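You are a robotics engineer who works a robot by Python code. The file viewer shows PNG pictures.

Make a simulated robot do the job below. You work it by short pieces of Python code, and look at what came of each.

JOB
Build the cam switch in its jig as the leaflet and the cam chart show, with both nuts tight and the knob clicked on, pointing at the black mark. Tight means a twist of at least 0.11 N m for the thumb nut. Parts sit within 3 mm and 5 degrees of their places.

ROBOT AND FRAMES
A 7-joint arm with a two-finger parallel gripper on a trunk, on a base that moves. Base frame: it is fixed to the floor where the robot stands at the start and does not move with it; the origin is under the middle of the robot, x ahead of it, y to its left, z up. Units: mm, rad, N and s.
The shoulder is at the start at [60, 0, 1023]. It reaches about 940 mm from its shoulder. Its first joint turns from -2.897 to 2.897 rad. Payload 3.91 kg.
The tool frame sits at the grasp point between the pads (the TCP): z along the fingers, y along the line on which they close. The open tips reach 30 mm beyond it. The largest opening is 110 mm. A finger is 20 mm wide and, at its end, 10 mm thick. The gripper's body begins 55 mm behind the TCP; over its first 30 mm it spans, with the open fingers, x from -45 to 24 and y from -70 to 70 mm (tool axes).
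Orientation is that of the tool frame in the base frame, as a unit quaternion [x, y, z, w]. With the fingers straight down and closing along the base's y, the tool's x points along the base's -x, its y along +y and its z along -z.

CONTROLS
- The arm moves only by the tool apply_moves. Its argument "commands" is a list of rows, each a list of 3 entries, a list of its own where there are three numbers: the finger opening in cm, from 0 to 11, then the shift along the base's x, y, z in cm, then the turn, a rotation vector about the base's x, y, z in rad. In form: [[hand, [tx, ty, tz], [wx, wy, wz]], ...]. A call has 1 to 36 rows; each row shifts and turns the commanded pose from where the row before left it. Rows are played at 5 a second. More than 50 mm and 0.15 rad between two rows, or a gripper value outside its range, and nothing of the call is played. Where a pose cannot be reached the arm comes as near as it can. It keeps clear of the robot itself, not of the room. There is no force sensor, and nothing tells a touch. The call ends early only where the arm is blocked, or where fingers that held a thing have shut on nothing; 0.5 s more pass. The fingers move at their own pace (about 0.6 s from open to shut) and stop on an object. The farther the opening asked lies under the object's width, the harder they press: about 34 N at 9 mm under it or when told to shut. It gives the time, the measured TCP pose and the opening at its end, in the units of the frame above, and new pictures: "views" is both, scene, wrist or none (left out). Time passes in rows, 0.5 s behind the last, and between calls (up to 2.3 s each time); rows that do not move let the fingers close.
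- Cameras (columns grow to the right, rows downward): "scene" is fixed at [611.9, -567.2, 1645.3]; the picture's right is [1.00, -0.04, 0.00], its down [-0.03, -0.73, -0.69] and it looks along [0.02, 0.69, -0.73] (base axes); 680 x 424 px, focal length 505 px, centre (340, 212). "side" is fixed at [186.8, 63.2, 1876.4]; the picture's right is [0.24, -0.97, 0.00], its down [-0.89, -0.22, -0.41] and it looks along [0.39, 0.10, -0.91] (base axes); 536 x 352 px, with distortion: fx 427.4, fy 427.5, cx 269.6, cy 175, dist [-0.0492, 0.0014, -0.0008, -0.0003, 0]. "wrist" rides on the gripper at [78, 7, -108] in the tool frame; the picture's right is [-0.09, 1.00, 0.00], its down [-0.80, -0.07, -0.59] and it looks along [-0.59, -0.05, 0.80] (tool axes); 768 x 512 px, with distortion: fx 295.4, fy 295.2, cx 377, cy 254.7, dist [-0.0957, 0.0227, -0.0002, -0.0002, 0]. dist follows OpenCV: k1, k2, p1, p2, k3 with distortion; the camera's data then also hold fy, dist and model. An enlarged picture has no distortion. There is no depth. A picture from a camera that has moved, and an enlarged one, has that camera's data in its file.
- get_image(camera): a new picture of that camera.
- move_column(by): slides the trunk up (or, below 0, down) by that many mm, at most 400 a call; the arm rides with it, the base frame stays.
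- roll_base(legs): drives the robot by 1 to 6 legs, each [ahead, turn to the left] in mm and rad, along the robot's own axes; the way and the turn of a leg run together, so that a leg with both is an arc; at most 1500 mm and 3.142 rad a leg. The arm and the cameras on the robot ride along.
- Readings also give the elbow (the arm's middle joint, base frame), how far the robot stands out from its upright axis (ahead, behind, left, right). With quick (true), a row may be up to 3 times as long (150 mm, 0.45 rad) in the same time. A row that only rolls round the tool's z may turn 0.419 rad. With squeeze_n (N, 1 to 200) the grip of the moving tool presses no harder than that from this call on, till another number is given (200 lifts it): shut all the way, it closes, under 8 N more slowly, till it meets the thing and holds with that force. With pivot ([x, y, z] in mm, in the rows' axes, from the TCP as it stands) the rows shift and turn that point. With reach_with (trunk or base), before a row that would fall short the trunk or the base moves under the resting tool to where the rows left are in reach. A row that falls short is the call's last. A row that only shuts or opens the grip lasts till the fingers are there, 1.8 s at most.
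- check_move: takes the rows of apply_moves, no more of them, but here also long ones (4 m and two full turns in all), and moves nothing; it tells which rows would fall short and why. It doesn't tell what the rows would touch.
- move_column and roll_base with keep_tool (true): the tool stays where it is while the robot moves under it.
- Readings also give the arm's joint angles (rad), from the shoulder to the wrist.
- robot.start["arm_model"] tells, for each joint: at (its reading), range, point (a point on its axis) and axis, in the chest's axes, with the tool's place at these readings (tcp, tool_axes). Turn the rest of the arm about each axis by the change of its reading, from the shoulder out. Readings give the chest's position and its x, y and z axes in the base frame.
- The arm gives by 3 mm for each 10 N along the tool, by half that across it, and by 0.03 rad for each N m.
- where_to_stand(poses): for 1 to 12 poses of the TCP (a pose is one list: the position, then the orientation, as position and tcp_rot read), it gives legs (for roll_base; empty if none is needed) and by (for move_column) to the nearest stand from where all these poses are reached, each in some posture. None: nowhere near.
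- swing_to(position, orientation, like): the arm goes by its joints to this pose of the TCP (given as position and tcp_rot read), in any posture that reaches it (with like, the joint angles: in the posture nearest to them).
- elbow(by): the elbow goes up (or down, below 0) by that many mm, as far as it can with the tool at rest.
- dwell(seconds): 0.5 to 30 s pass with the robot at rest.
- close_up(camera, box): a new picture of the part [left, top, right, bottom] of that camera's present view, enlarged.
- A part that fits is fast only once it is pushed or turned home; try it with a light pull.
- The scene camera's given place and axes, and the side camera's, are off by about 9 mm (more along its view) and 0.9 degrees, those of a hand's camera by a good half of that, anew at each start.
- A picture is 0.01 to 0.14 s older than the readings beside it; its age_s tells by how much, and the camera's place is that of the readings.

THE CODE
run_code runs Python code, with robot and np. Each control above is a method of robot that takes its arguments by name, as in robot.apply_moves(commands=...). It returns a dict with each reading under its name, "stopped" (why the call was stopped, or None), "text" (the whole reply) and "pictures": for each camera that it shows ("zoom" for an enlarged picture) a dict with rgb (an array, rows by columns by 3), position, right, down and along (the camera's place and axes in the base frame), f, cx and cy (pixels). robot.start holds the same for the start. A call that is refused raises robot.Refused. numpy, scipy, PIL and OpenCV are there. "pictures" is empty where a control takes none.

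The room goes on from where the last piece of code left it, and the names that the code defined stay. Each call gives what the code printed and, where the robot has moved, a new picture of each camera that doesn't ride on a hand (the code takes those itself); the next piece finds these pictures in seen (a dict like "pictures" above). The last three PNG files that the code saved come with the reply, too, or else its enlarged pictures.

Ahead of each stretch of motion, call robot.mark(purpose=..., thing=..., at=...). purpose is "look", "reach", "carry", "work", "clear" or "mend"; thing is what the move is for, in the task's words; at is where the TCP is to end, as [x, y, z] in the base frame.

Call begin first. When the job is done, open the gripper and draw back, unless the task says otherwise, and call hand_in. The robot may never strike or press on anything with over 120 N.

Request:
begin()

```text
The code runs in /workdir/runs/start0.
time_s: 0.0
position: [392.2, -127.8, 1111.7]
tcp_rot: [0.0, 1.0, 0.0, 0.001]
opening: 109.7
joint angles: [0.307, -0.063, -0.058, 1.99, -0.003, 1.213, -0.365]
elbow: [73.2, -7.4, 1404.4]
trunk travel left (down, up): [-468.0, 142.0]
robot x, y, heading: [2.6, 1.6, 0.0]
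stands out: [442.0, 250.0, 262.0, 258.0]
chest position: [0.7, -0.5, 1022.9]
chest axes: [[1.0, 0.0, 0.0], [0.0, 1.0, 0.0], [0.0, 0.0, 1.0]]
at 0 s; pictures: scene, side
```

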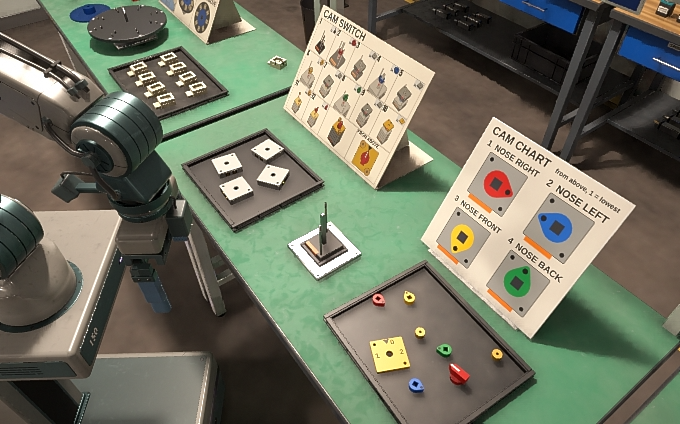

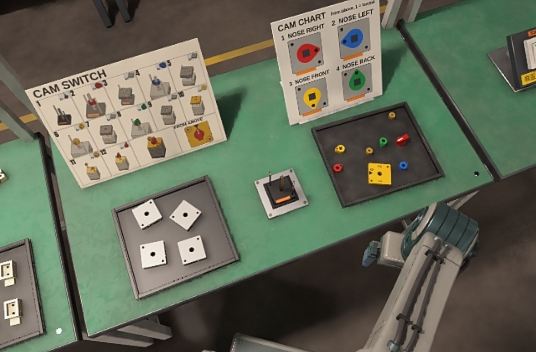

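```python
from PIL import Image
import cv2, json
print(robot.start.keys())
print(robot.start['arm_model'])
print(robot.start['text'])
def save(p,name):
    Image.fromarray(np.asarray(p['rgb']).astype(np.uint8)).save(name)
r=robot.close_up(camera='side',box=[20,35,130,135]); print(r['text']); z=r['pictures']['zoom']; print({k:v for k,v in z.items() if k!='rgb'}, z['rgb'].shape); save(z,'a.png')
r=robot.close_up(camera='side',box=[20,30,240,195]); save(r['pictures']['zoom'],'b.png')
r=robot.close_up(camera='scene',box=[275,0,445,195]); save(r['pictures']['zoom'],'c.png')
```

```text
dict_keys(['stopped', 'text', 'time_s', 'position', 'tcp_rot', 'opening', 'joint angles', 'elbow', 'trunk travel left (down, up)', 'robot x, y, heading', 'stands out', 'chest position', 'chest axes', 'pictures', 'arm_model'])
{'at': [0.30753, -0.06213, -0.05829, 1.9902, -0.00401, 1.21353, -0.36442], 'range': [[-2.86234, 2.86234], [-1.46608, 2.05949], [-2.56563, 2.56563], [0.03491, 2.56563], [-2.86234, 2.86234], [-2.00713, 2.00713], [-3.00197, 3.00197]], 'point': [[60.0, 0.0, -159.9], [60.0, 0.0, 0.1], [53.2, 2.1, 113.8], [72.7, -6.4, 381.7], [183.0, -48.7, 377.9], [391.4, -128.1, 294.7], [391.4, -128.1, 224.7]], 'axis': [[0.0, 0.0, -1.0], [0.3027, 0.9531, 0.0], [-0.0592, 0.0188, 0.9981], [0.3576, 0.9339, 0.0037], [0.8753, -0.3339, -0.3497], [0.3564, 0.9344, 0.0], [0.0, 0.0, -1.0]], 'slides': [False, False, False, False, False, False, False], 'tcp': [391.4, -128.1, 89.7], 'tool_axes': [[-1.0, 0.0, 0.0], [0.0, 1.0, 0.0], [0.0, 0.0, -1.0]]}
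time_s: 0.0
position: [392.2, -127.8, 1111.7]
tcp_rot: [0.0, 1.0, 0.0, 0.001]
opening: 109.7
joint angles: [0.307, -0.063, -0.058, 1.99, -0.003, 1.213, -0.365]
elbow: [73.2, -7.4, 1404.4]
trunk travel left (down, up): [-468.0, 142.0]
robot x, y, heading: [2.6, 1.6, 0.0]
stands out: [442.0, 250.0, 262.0, 258.0]
chest position: [0.7, -0.5, 1022.9]
chest axes: [[1.0, 0.0, 0.0], [0.0, 1.0, 0.0], [0.0, 0.0, 1.0]]
3.42 times; it has an f, cx and cy of its own
{'position': array([ 186.8,   63.2, 1876.4]), 'right': array([ 0.2413, -0.9704,  0.    ]), 'down': array([-0.8865, -0.2204, -0.4068]), 'along': array([ 0.3948,  0.0982, -0.9135]), 'f': 1459.6, 'cx': 943.0, 'cy': 487.9, 'age_s': 0.076} (351, 536, 3)
at 0 s; pictures: a.png, b.png, c.png
```

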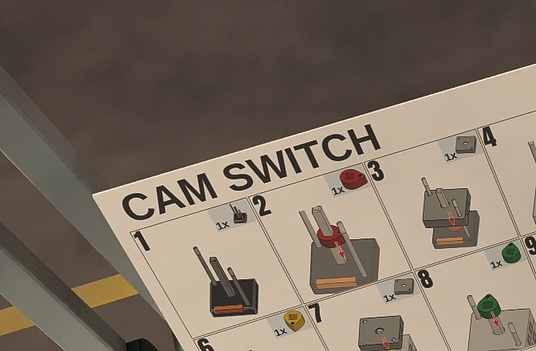

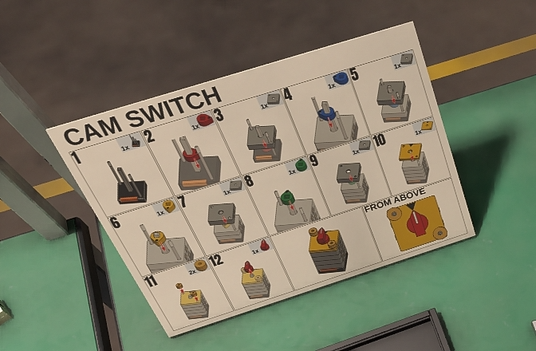

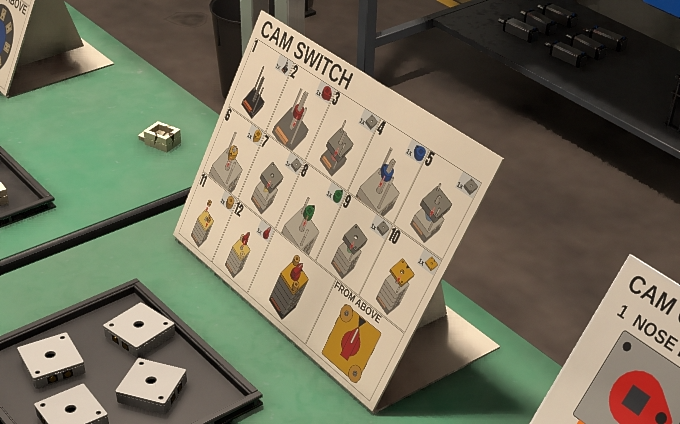

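```python
def zoom(cam,cx,cy,k=6):
    W,H={'side':(536,352),'scene':(680,424),'wrist':(768,512)}[cam]
    w,h=W/k/2,H/k/2
    cx=min(max(cx,w),W-w); cy=min(max(cy,h),H-h)
    return robot.close_up(camera=cam,box=[cx-w,cy-h,cx+w,cy+h])['pictures']['zoom']
def up(im,k=2):
    return cv2.resize(np.asarray(im).astype(np.uint8),None,fx=k,fy=k,interpolation=cv2.INTER_CUBIC)
def sv(im,name): Image.fromarray(np.asarray(im).astype(np.uint8)).save(name)
z=[zoom('side',x,y) for x,y in [(80,107),(150,85),(85,140),(160,115),(115,160),(185,130)]]
sv(up(np.hstack([z[0]['rgb'],z[1]['rgb']]),1.7),'a.png')
sv(up(np.hstack([z[2]['rgb'],z[3]['rgb']]),1.7),'b.png')
sv(up(np.hstack([z[4]['rgb'],z[5]['rgb']]),1.7),'c.png')
```

```text
at 0 s; pictures: a.png, b.png, c.png
```

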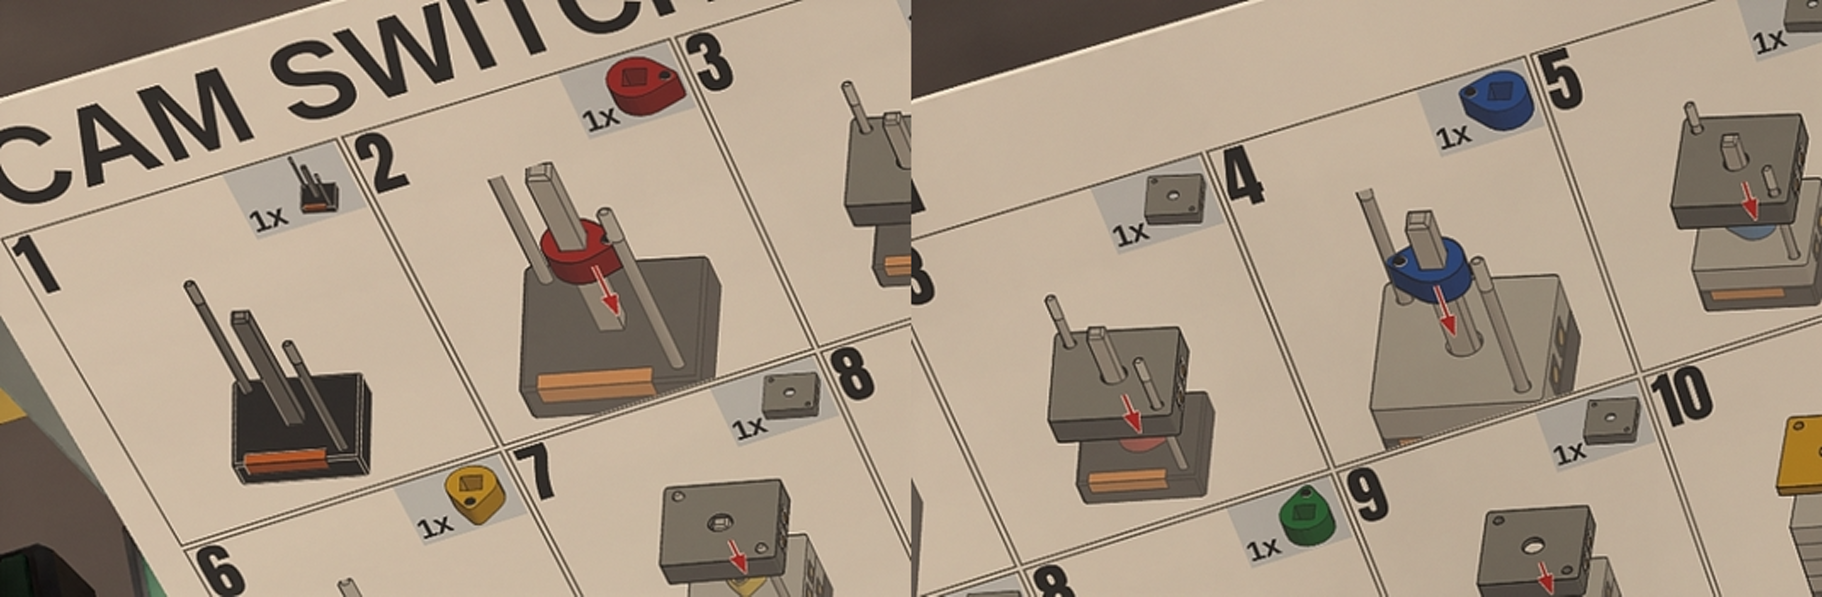

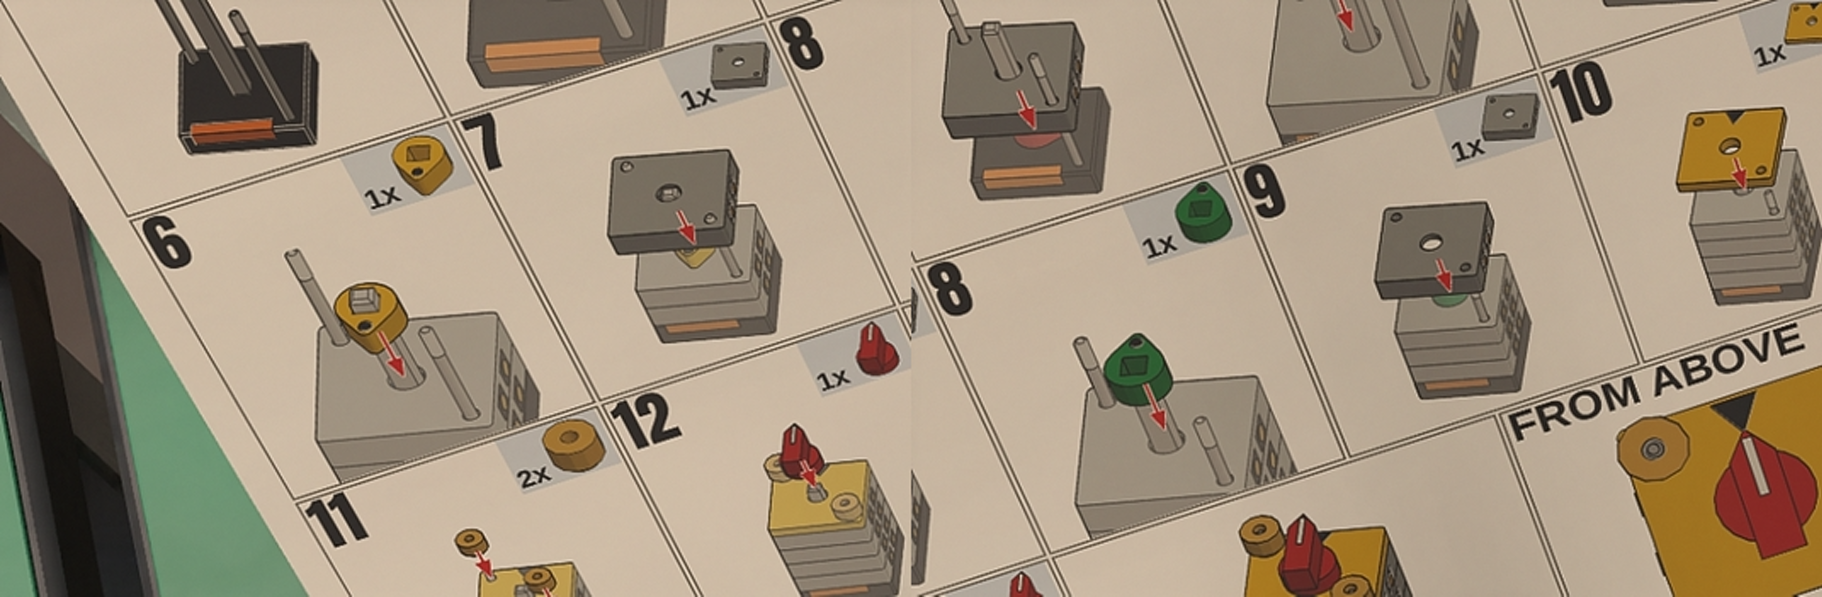

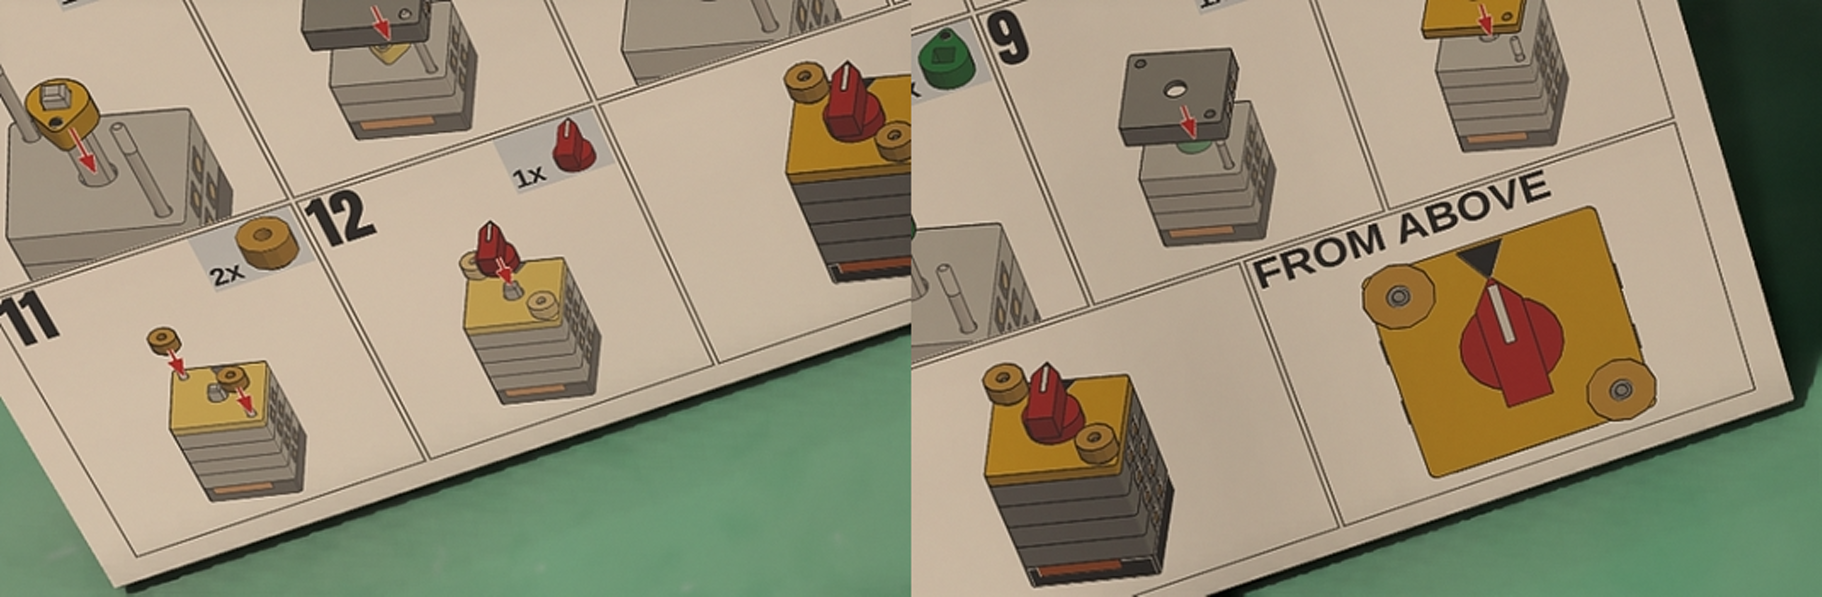

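```python
a=zoom('side',328,62,2.6); b=zoom('scene',527,225,1.9)
sv(np.hstack([cv2.resize(up(a['rgb'],1),(969,636)),up(b['rgb'],1.5)[:636]]) if up(b['rgb'],1.5).shape[0]>=636 else up(b['rgb'],1.5),'a.png')
Js=zoom('side',281,192,6); Jc=zoom('scene',324,240,5)
sv(up(Js['rgb'],2),'b.png'); sv(up(Jc['rgb'],2),'c.png')
```

```text
at 0 s; pictures: a.png, b.png, c.png
```

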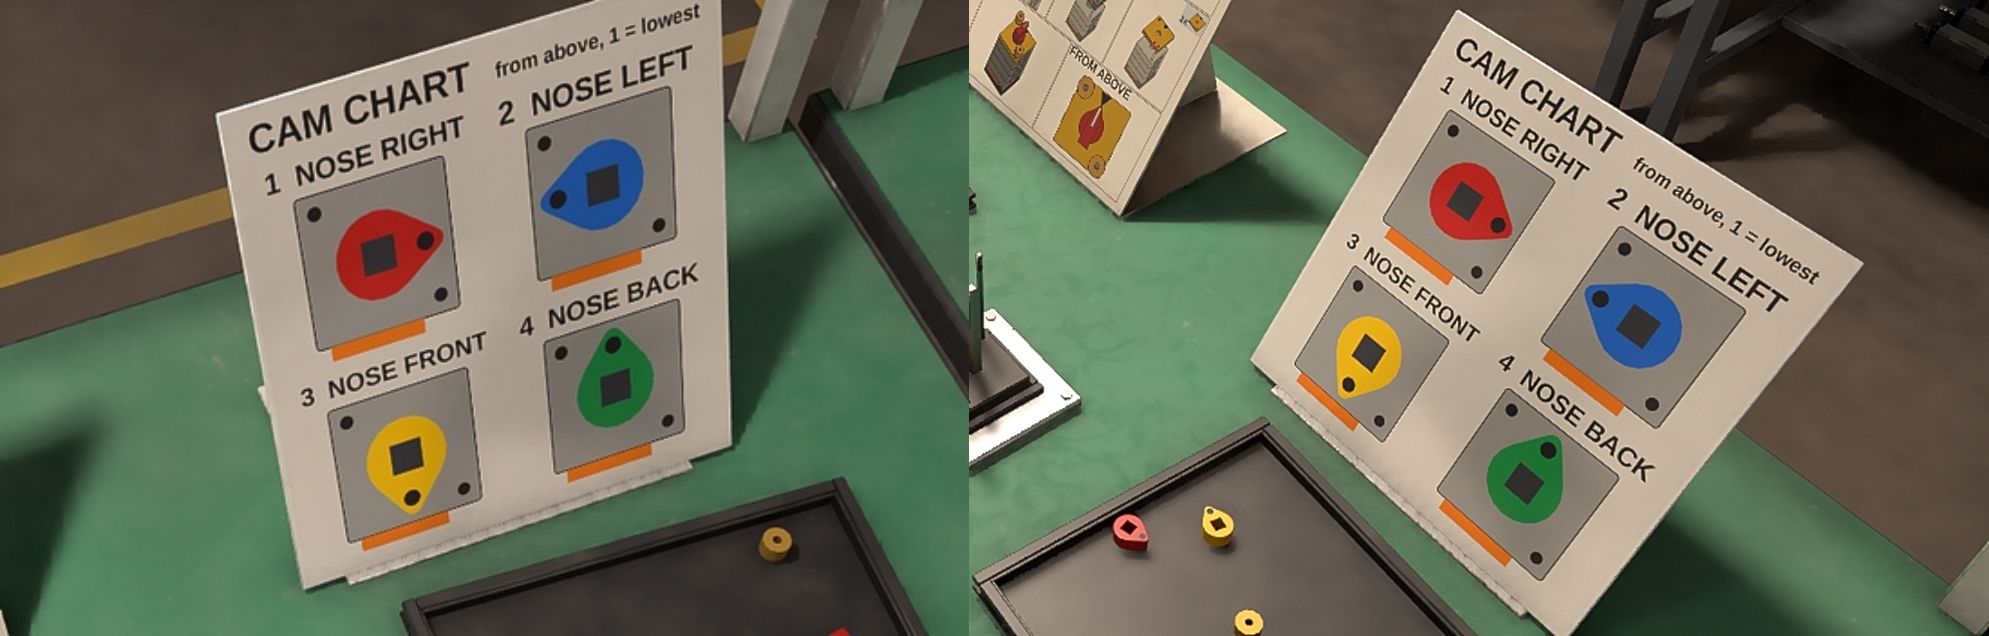

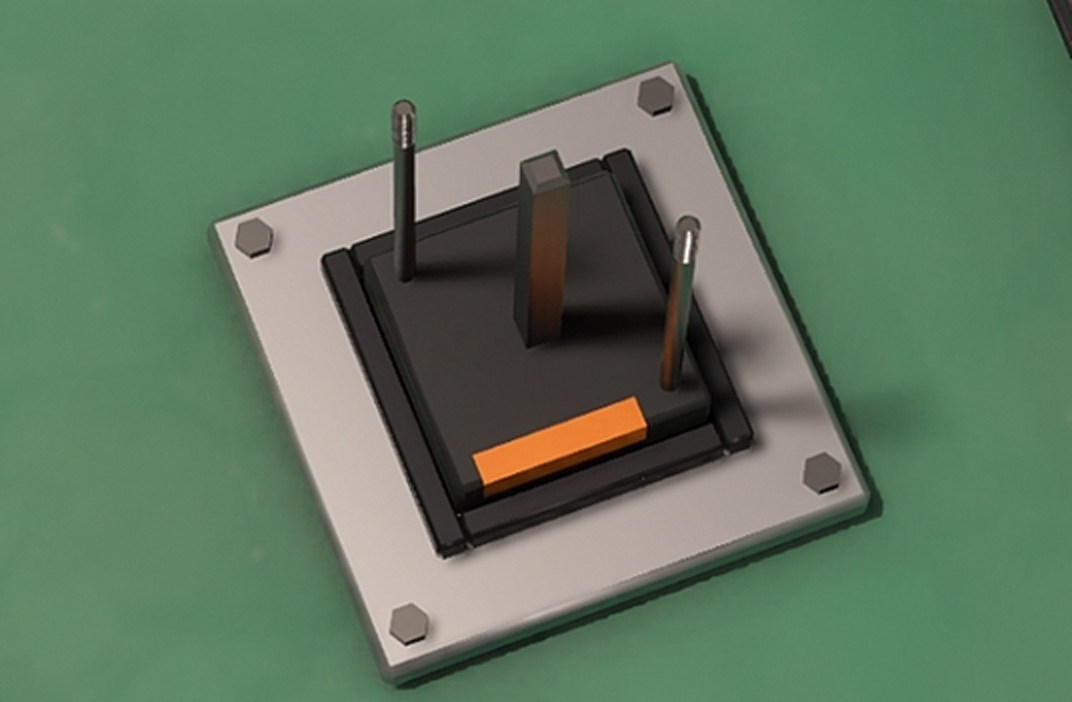

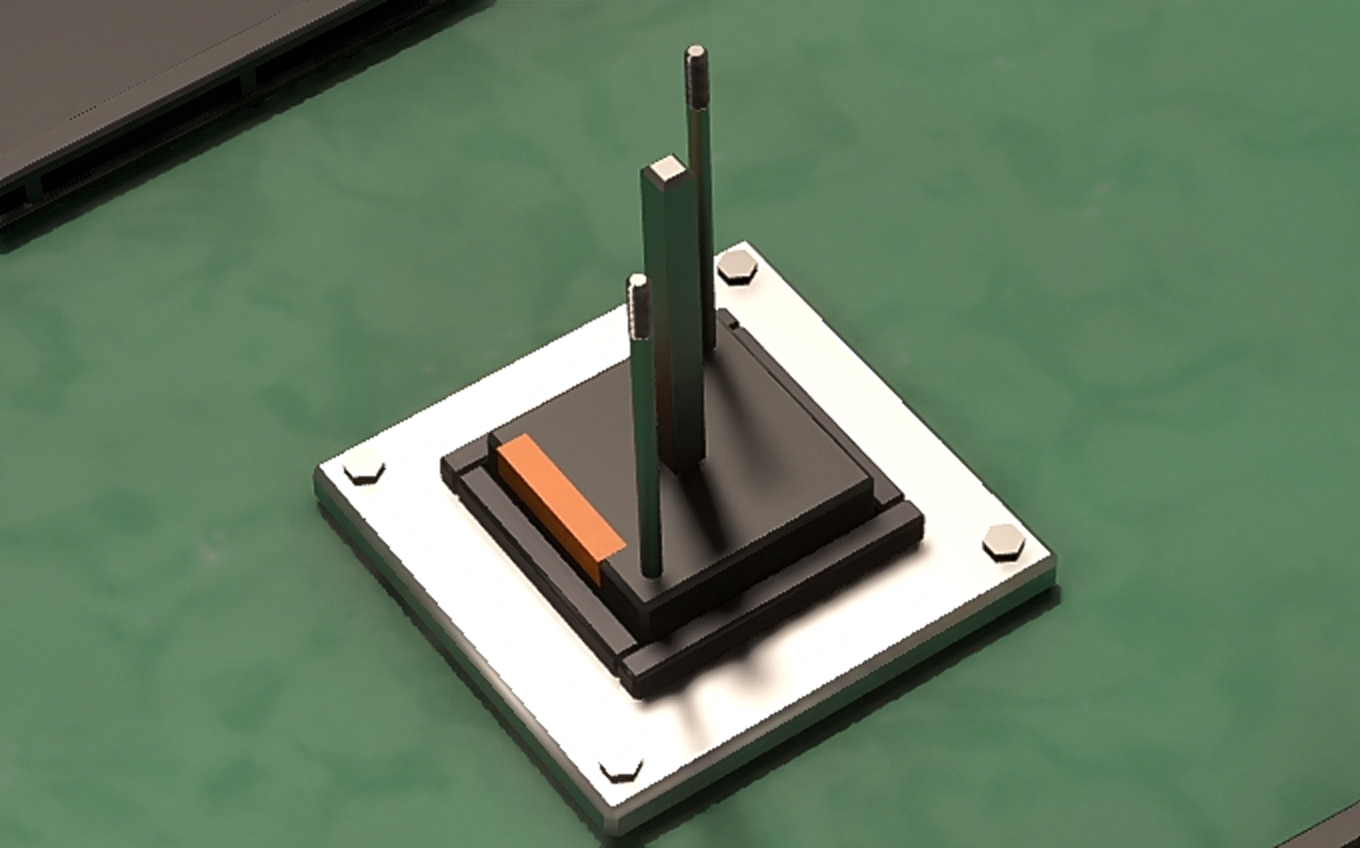

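```python
Ts=zoom('side',378,152,3.2); Tc=zoom('scene',432,343,3.4)
Ws=zoom('side',172,236,4); Wc=zoom('scene',250,172,5)
sv(np.hstack([cv2.resize(up(Ts['rgb'],1),(969,636),interpolation=cv2.INTER_CUBIC),cv2.resize(up(Tc['rgb'],1),(1020,636),interpolation=cv2.INTER_CUBIC)]),'a.png')
sv(np.hstack([cv2.resize(up(Ws['rgb'],1),(969,636),interpolation=cv2.INTER_CUBIC),cv2.resize(up(Wc['rgb'],1),(1020,636),interpolation=cv2.INTER_CUBIC)]),'b.png')
r=robot.get_image(camera='wrist'); W0=r['pictures']['wrist']; sv(W0['rgb'],'c.png'); print({k:v for k,v in W0.items() if k!='rgb'})
for p in (Js,Jc): print({k:v for k,v in p.items() if k!='rgb'},p['rgb'].shape)
```

```text
{'position': array([ 313.2, -121.6, 1221.1]), 'right': array([8.730e-02, 9.962e-01, 7.000e-04]), 'down': array([ 0.8009, -0.0706,  0.5947]), 'along': array([ 0.5925, -0.0514, -0.804 ]), 'f': 295.4, 'cx': 377.0, 'cy': 254.7, 'fy': 295.2, 'dist': array([-0.0957,  0.0227, -0.0002, -0.0002,  0.    ]), 'model': 'radial', 'age_s': 0.099}
{'position': array([ 186.8,   63.2, 1876.4]), 'right': array([ 0.2413, -0.9704,  0.    ]), 'down': array([-0.8865, -0.2204, -0.4068]), 'along': array([ 0.3948,  0.0982, -0.9135]), 'f': 2555.8, 'cx': 199.6, 'cy': 73.7, 'age_s': 0.076} (351, 536, 3)
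{'position': array([ 611.9, -567.2, 1645.3]), 'right': array([ 0.9993, -0.0362,  0.    ]), 'down': array([-0.0263, -0.7253, -0.6879]), 'along': array([ 0.0249,  0.6875, -0.7258]), 'f': 2523.8, 'cx': 420.0, 'cy': 72.0, 'age_s': 0.071} (424, 680, 3)
at 0 s; pictures: a.png, b.png, c.png
```

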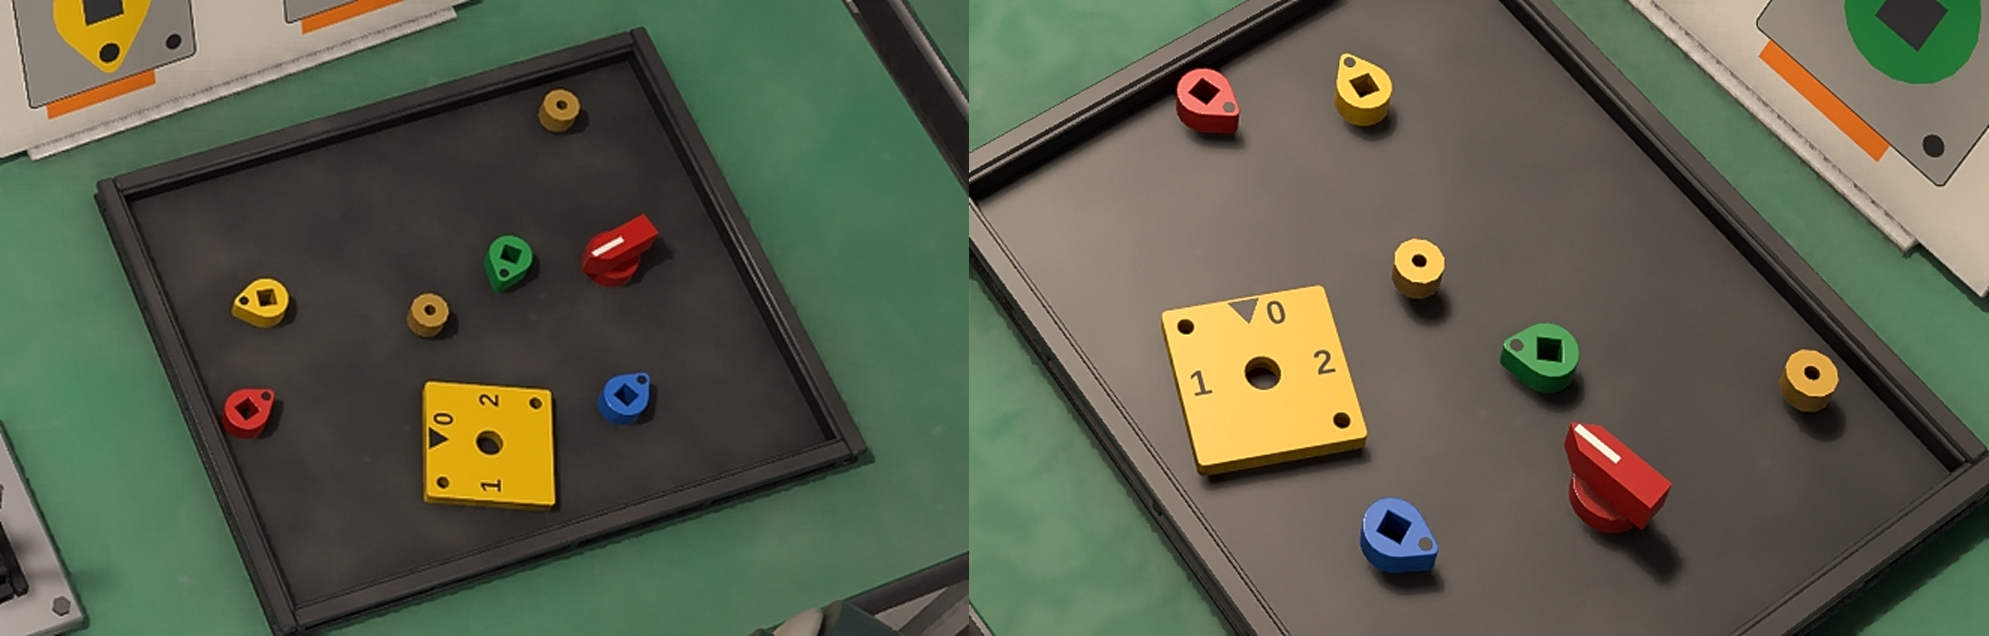

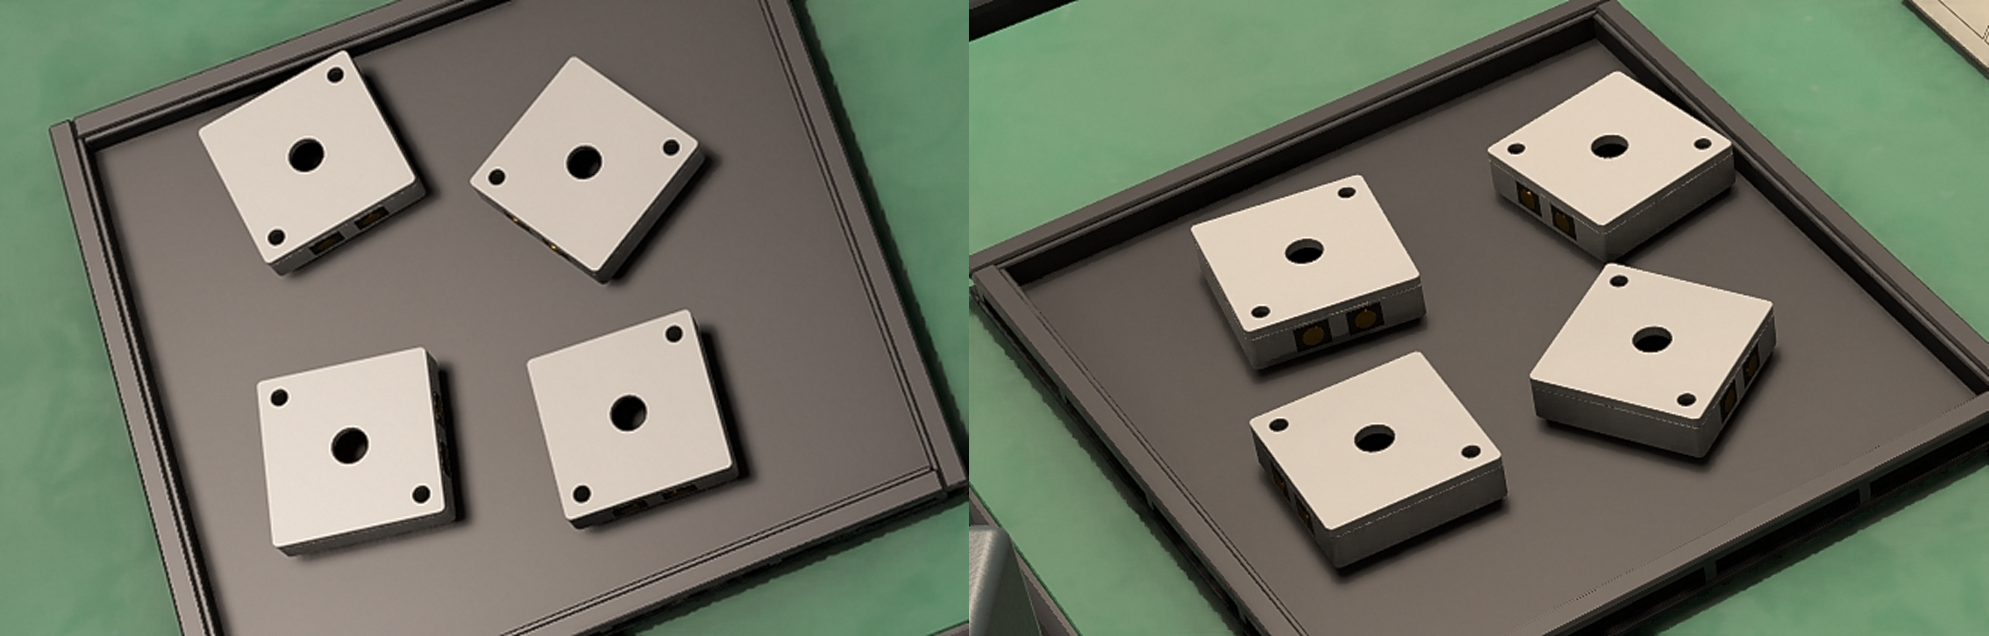

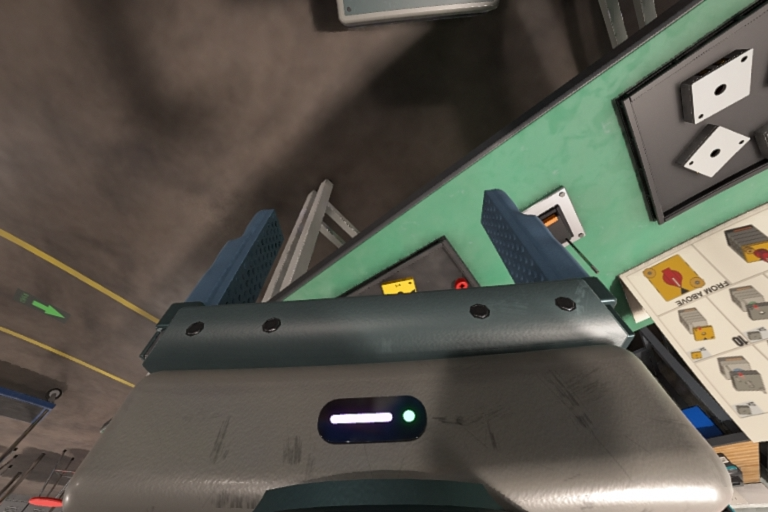

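```python
from scipy.spatial.transform import Rotation as Rot
from scipy.optimize import least_squares
np.set_printoptions(precision=2,suppress=True,linewidth=160)
def camR(p):
    M=np.array([p['right'],p['down'],p['along']],float).T
    u,s,vt=np.linalg.svd(M); return u@vt
def ray(p,uv):
    d=camR(p)@np.array([(uv[0]-p['cx'])/p['f'],(uv[1]-p['cy'])/p['f'],1]); return np.array(p['position'],float),d/np.linalg.norm(d)
def tri(rays):
    A=sum(np.eye(3)-np.outer(d,d) for o,d in rays); b=sum((np.eye(3)-np.outer(d,d))@o for o,d in rays)
    x=np.linalg.solve(A,b); return x,[float(np.linalg.norm(np.cross(x-o,d))) for o,d in rays]
P={'rodB':((404,107),(696,50)),'shaft':((544,167),(668,167)),'rodF':((688,223),(638,280)),'bBL':((254,236),(737,264)),'bBR':((656,94),(1003,539)),'bFR':((822,470),(621,762)),'bFL':((409,622),(364,464)),'rodF0':((670,383),(652,571)),'rodB0':((406,275),(707,348))}
for k,(a,b) in P.items():
    print(k,*tri([ray(Js,np.array(a)/2),ray(Jc,np.array(b)/2)]))
def f1(a): return np.array(a)*[536/969,351/636]
def f2(b): return (np.array(b)-[969,0])/1.5
Q={'red':((248,408),(1205,92)),'yel':((266,298),(1364,85)),'grn':((511,254),(1549,349)),'blu':((626,395),(1394,526)),'nut1':((429,310),(1419,260)),'nut2':((561,105),(1812,373)),'plate':((489,442),(1262,372)),'ph1':((443,482),(1185,326)),'ph2':((536,403),(1341,420)),'knob':((621,240),(1617,459))}
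for k,(a,b) in Q.items(): print(k,*tri([ray(Ts,f1(a)),ray(Tc,f2(b))]))
Q2={'d1':((306,155),(1609,146)),'d2':((584,162),(1652,339)),'d3':((349,445),(1304,251)),'d4':((628,412),(1374,437))}
for k,(a,b) in Q2.items(): print(k,*tri([ray(Ws,f1(a)),ray(Wc,f2(b))]))
a=zoom('wrist',556,228,6); sv(up(a['rgb'],1.5),'a.png')
b=zoom('wrist',715,120,3.5); sv(up(b['rgb'],1.5),'b.png')
c=zoom('wrist',385,260,1.7); sv(up(c['rgb'],1.5),'c.png')
for p in (a,b,c): print({k:v for k,v in p.items() if k!='rgb'},p['rgb'].shape)
```

```text
rodB [612.23 167.04 903.23] [4.396870313126154, 4.396870313125758]
shaft [606.25 135.46 901.96] [4.680348318958275, 4.680348318958551]
rodF [600.14 103.41 903.78] [4.893987103244957, 4.893987103245082]
bBL [619.92 204.27 795.73] [4.358341112766907, 4.358341112767093]
bBR [676.24 122.41 795.97] [5.095858893861238, 5.095858893861088]
bFR [593.8   65.22 797.13] [5.601825165557383, 5.601825165557526]
bFL [537.41 146.97 797.31] [4.695803345630231, 4.695803345630036]
rodF0 [600.49 102.71 812.72] [4.918388794964163, 4.9183887949640095]
rodB0 [612.87 166.55 810.32] [4.552077814592988, 4.5520778145931216]
red [713.45  -1.86 799.97] [6.125215514641057, 6.125215514641049]
yel [776.08   0.32 797.99] [5.9037652193589985, 5.903765219359015]
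grn [ 828.89 -114.77  798.46] [6.8424582288035, 6.842458228803329]
blu [ 763.54 -179.85  800.44] [7.179664647213623, 7.179664647213674]
nut1 [786.21 -79.13 801.82] [6.54059254719996, 6.540592547199745]
nut2 [ 921.64 -127.66  798.51] [6.812222712044247, 6.812222712044367]
plate [ 724.51 -119.12  796.85] [6.986624089958084, 6.986624089957893]
ph1 [ 698.09 -100.43  797.59] [6.781614716788191, 6.781614716788116]
ph2 [ 750.73 -138.49  796.71] [7.084249414733717, 7.0842494147336215]
knob [ 841.38 -164.35  812.52] [6.885343281066859, 6.885343281067119]
d1 [461.2  467.46 801.46] [2.4225223621278644, 2.422522362127867]
d2 [482.44 365.58 803.18] [3.068469623299877, 3.0684696232996944]
d3 [362.21 413.29 803.3 ] [2.5204311057378335, 2.5204311057378295]
d4 [396.48 319.69 805.39] [3.230560387874176, 3.2305603878740157]
{'position': array([ 313.2, -121.6, 1221.1]), 'right': array([0.09, 1.  , 0.  ]), 'down': array([ 0.8 , -0.07,  0.59]), 'along': array([ 0.59, -0.05, -0.8 ]), 'f': 1586.6, 'cx': -627.1, 'cy': 409.2, 'age_s': 0.099} (512, 768, 3)
{'position': array([ 313.2, -121.6, 1221.1]), 'right': array([0.09, 1.  , 0.  ]), 'down': array([ 0.8 , -0.07,  0.59]), 'along': array([ 0.59, -0.05, -0.8 ]), 'f': 882.2, 'cx': -531.5, 'cy': 695.2, 'age_s': 0.099} (512, 768, 3)
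{'position': array([ 313.2, -121.6, 1221.1]), 'right': array([0.09, 1.  , 0.  ]), 'down': array([ 0.8 , -0.07,  0.59]), 'along': array([ 0.59, -0.05, -0.8 ]), 'f': 464.0, 'cx': 369.0, 'cy': 246.5, 'age_s': 0.099} (512, 768, 3)
at 0 s; pictures: a.png, b.png, c.png
```

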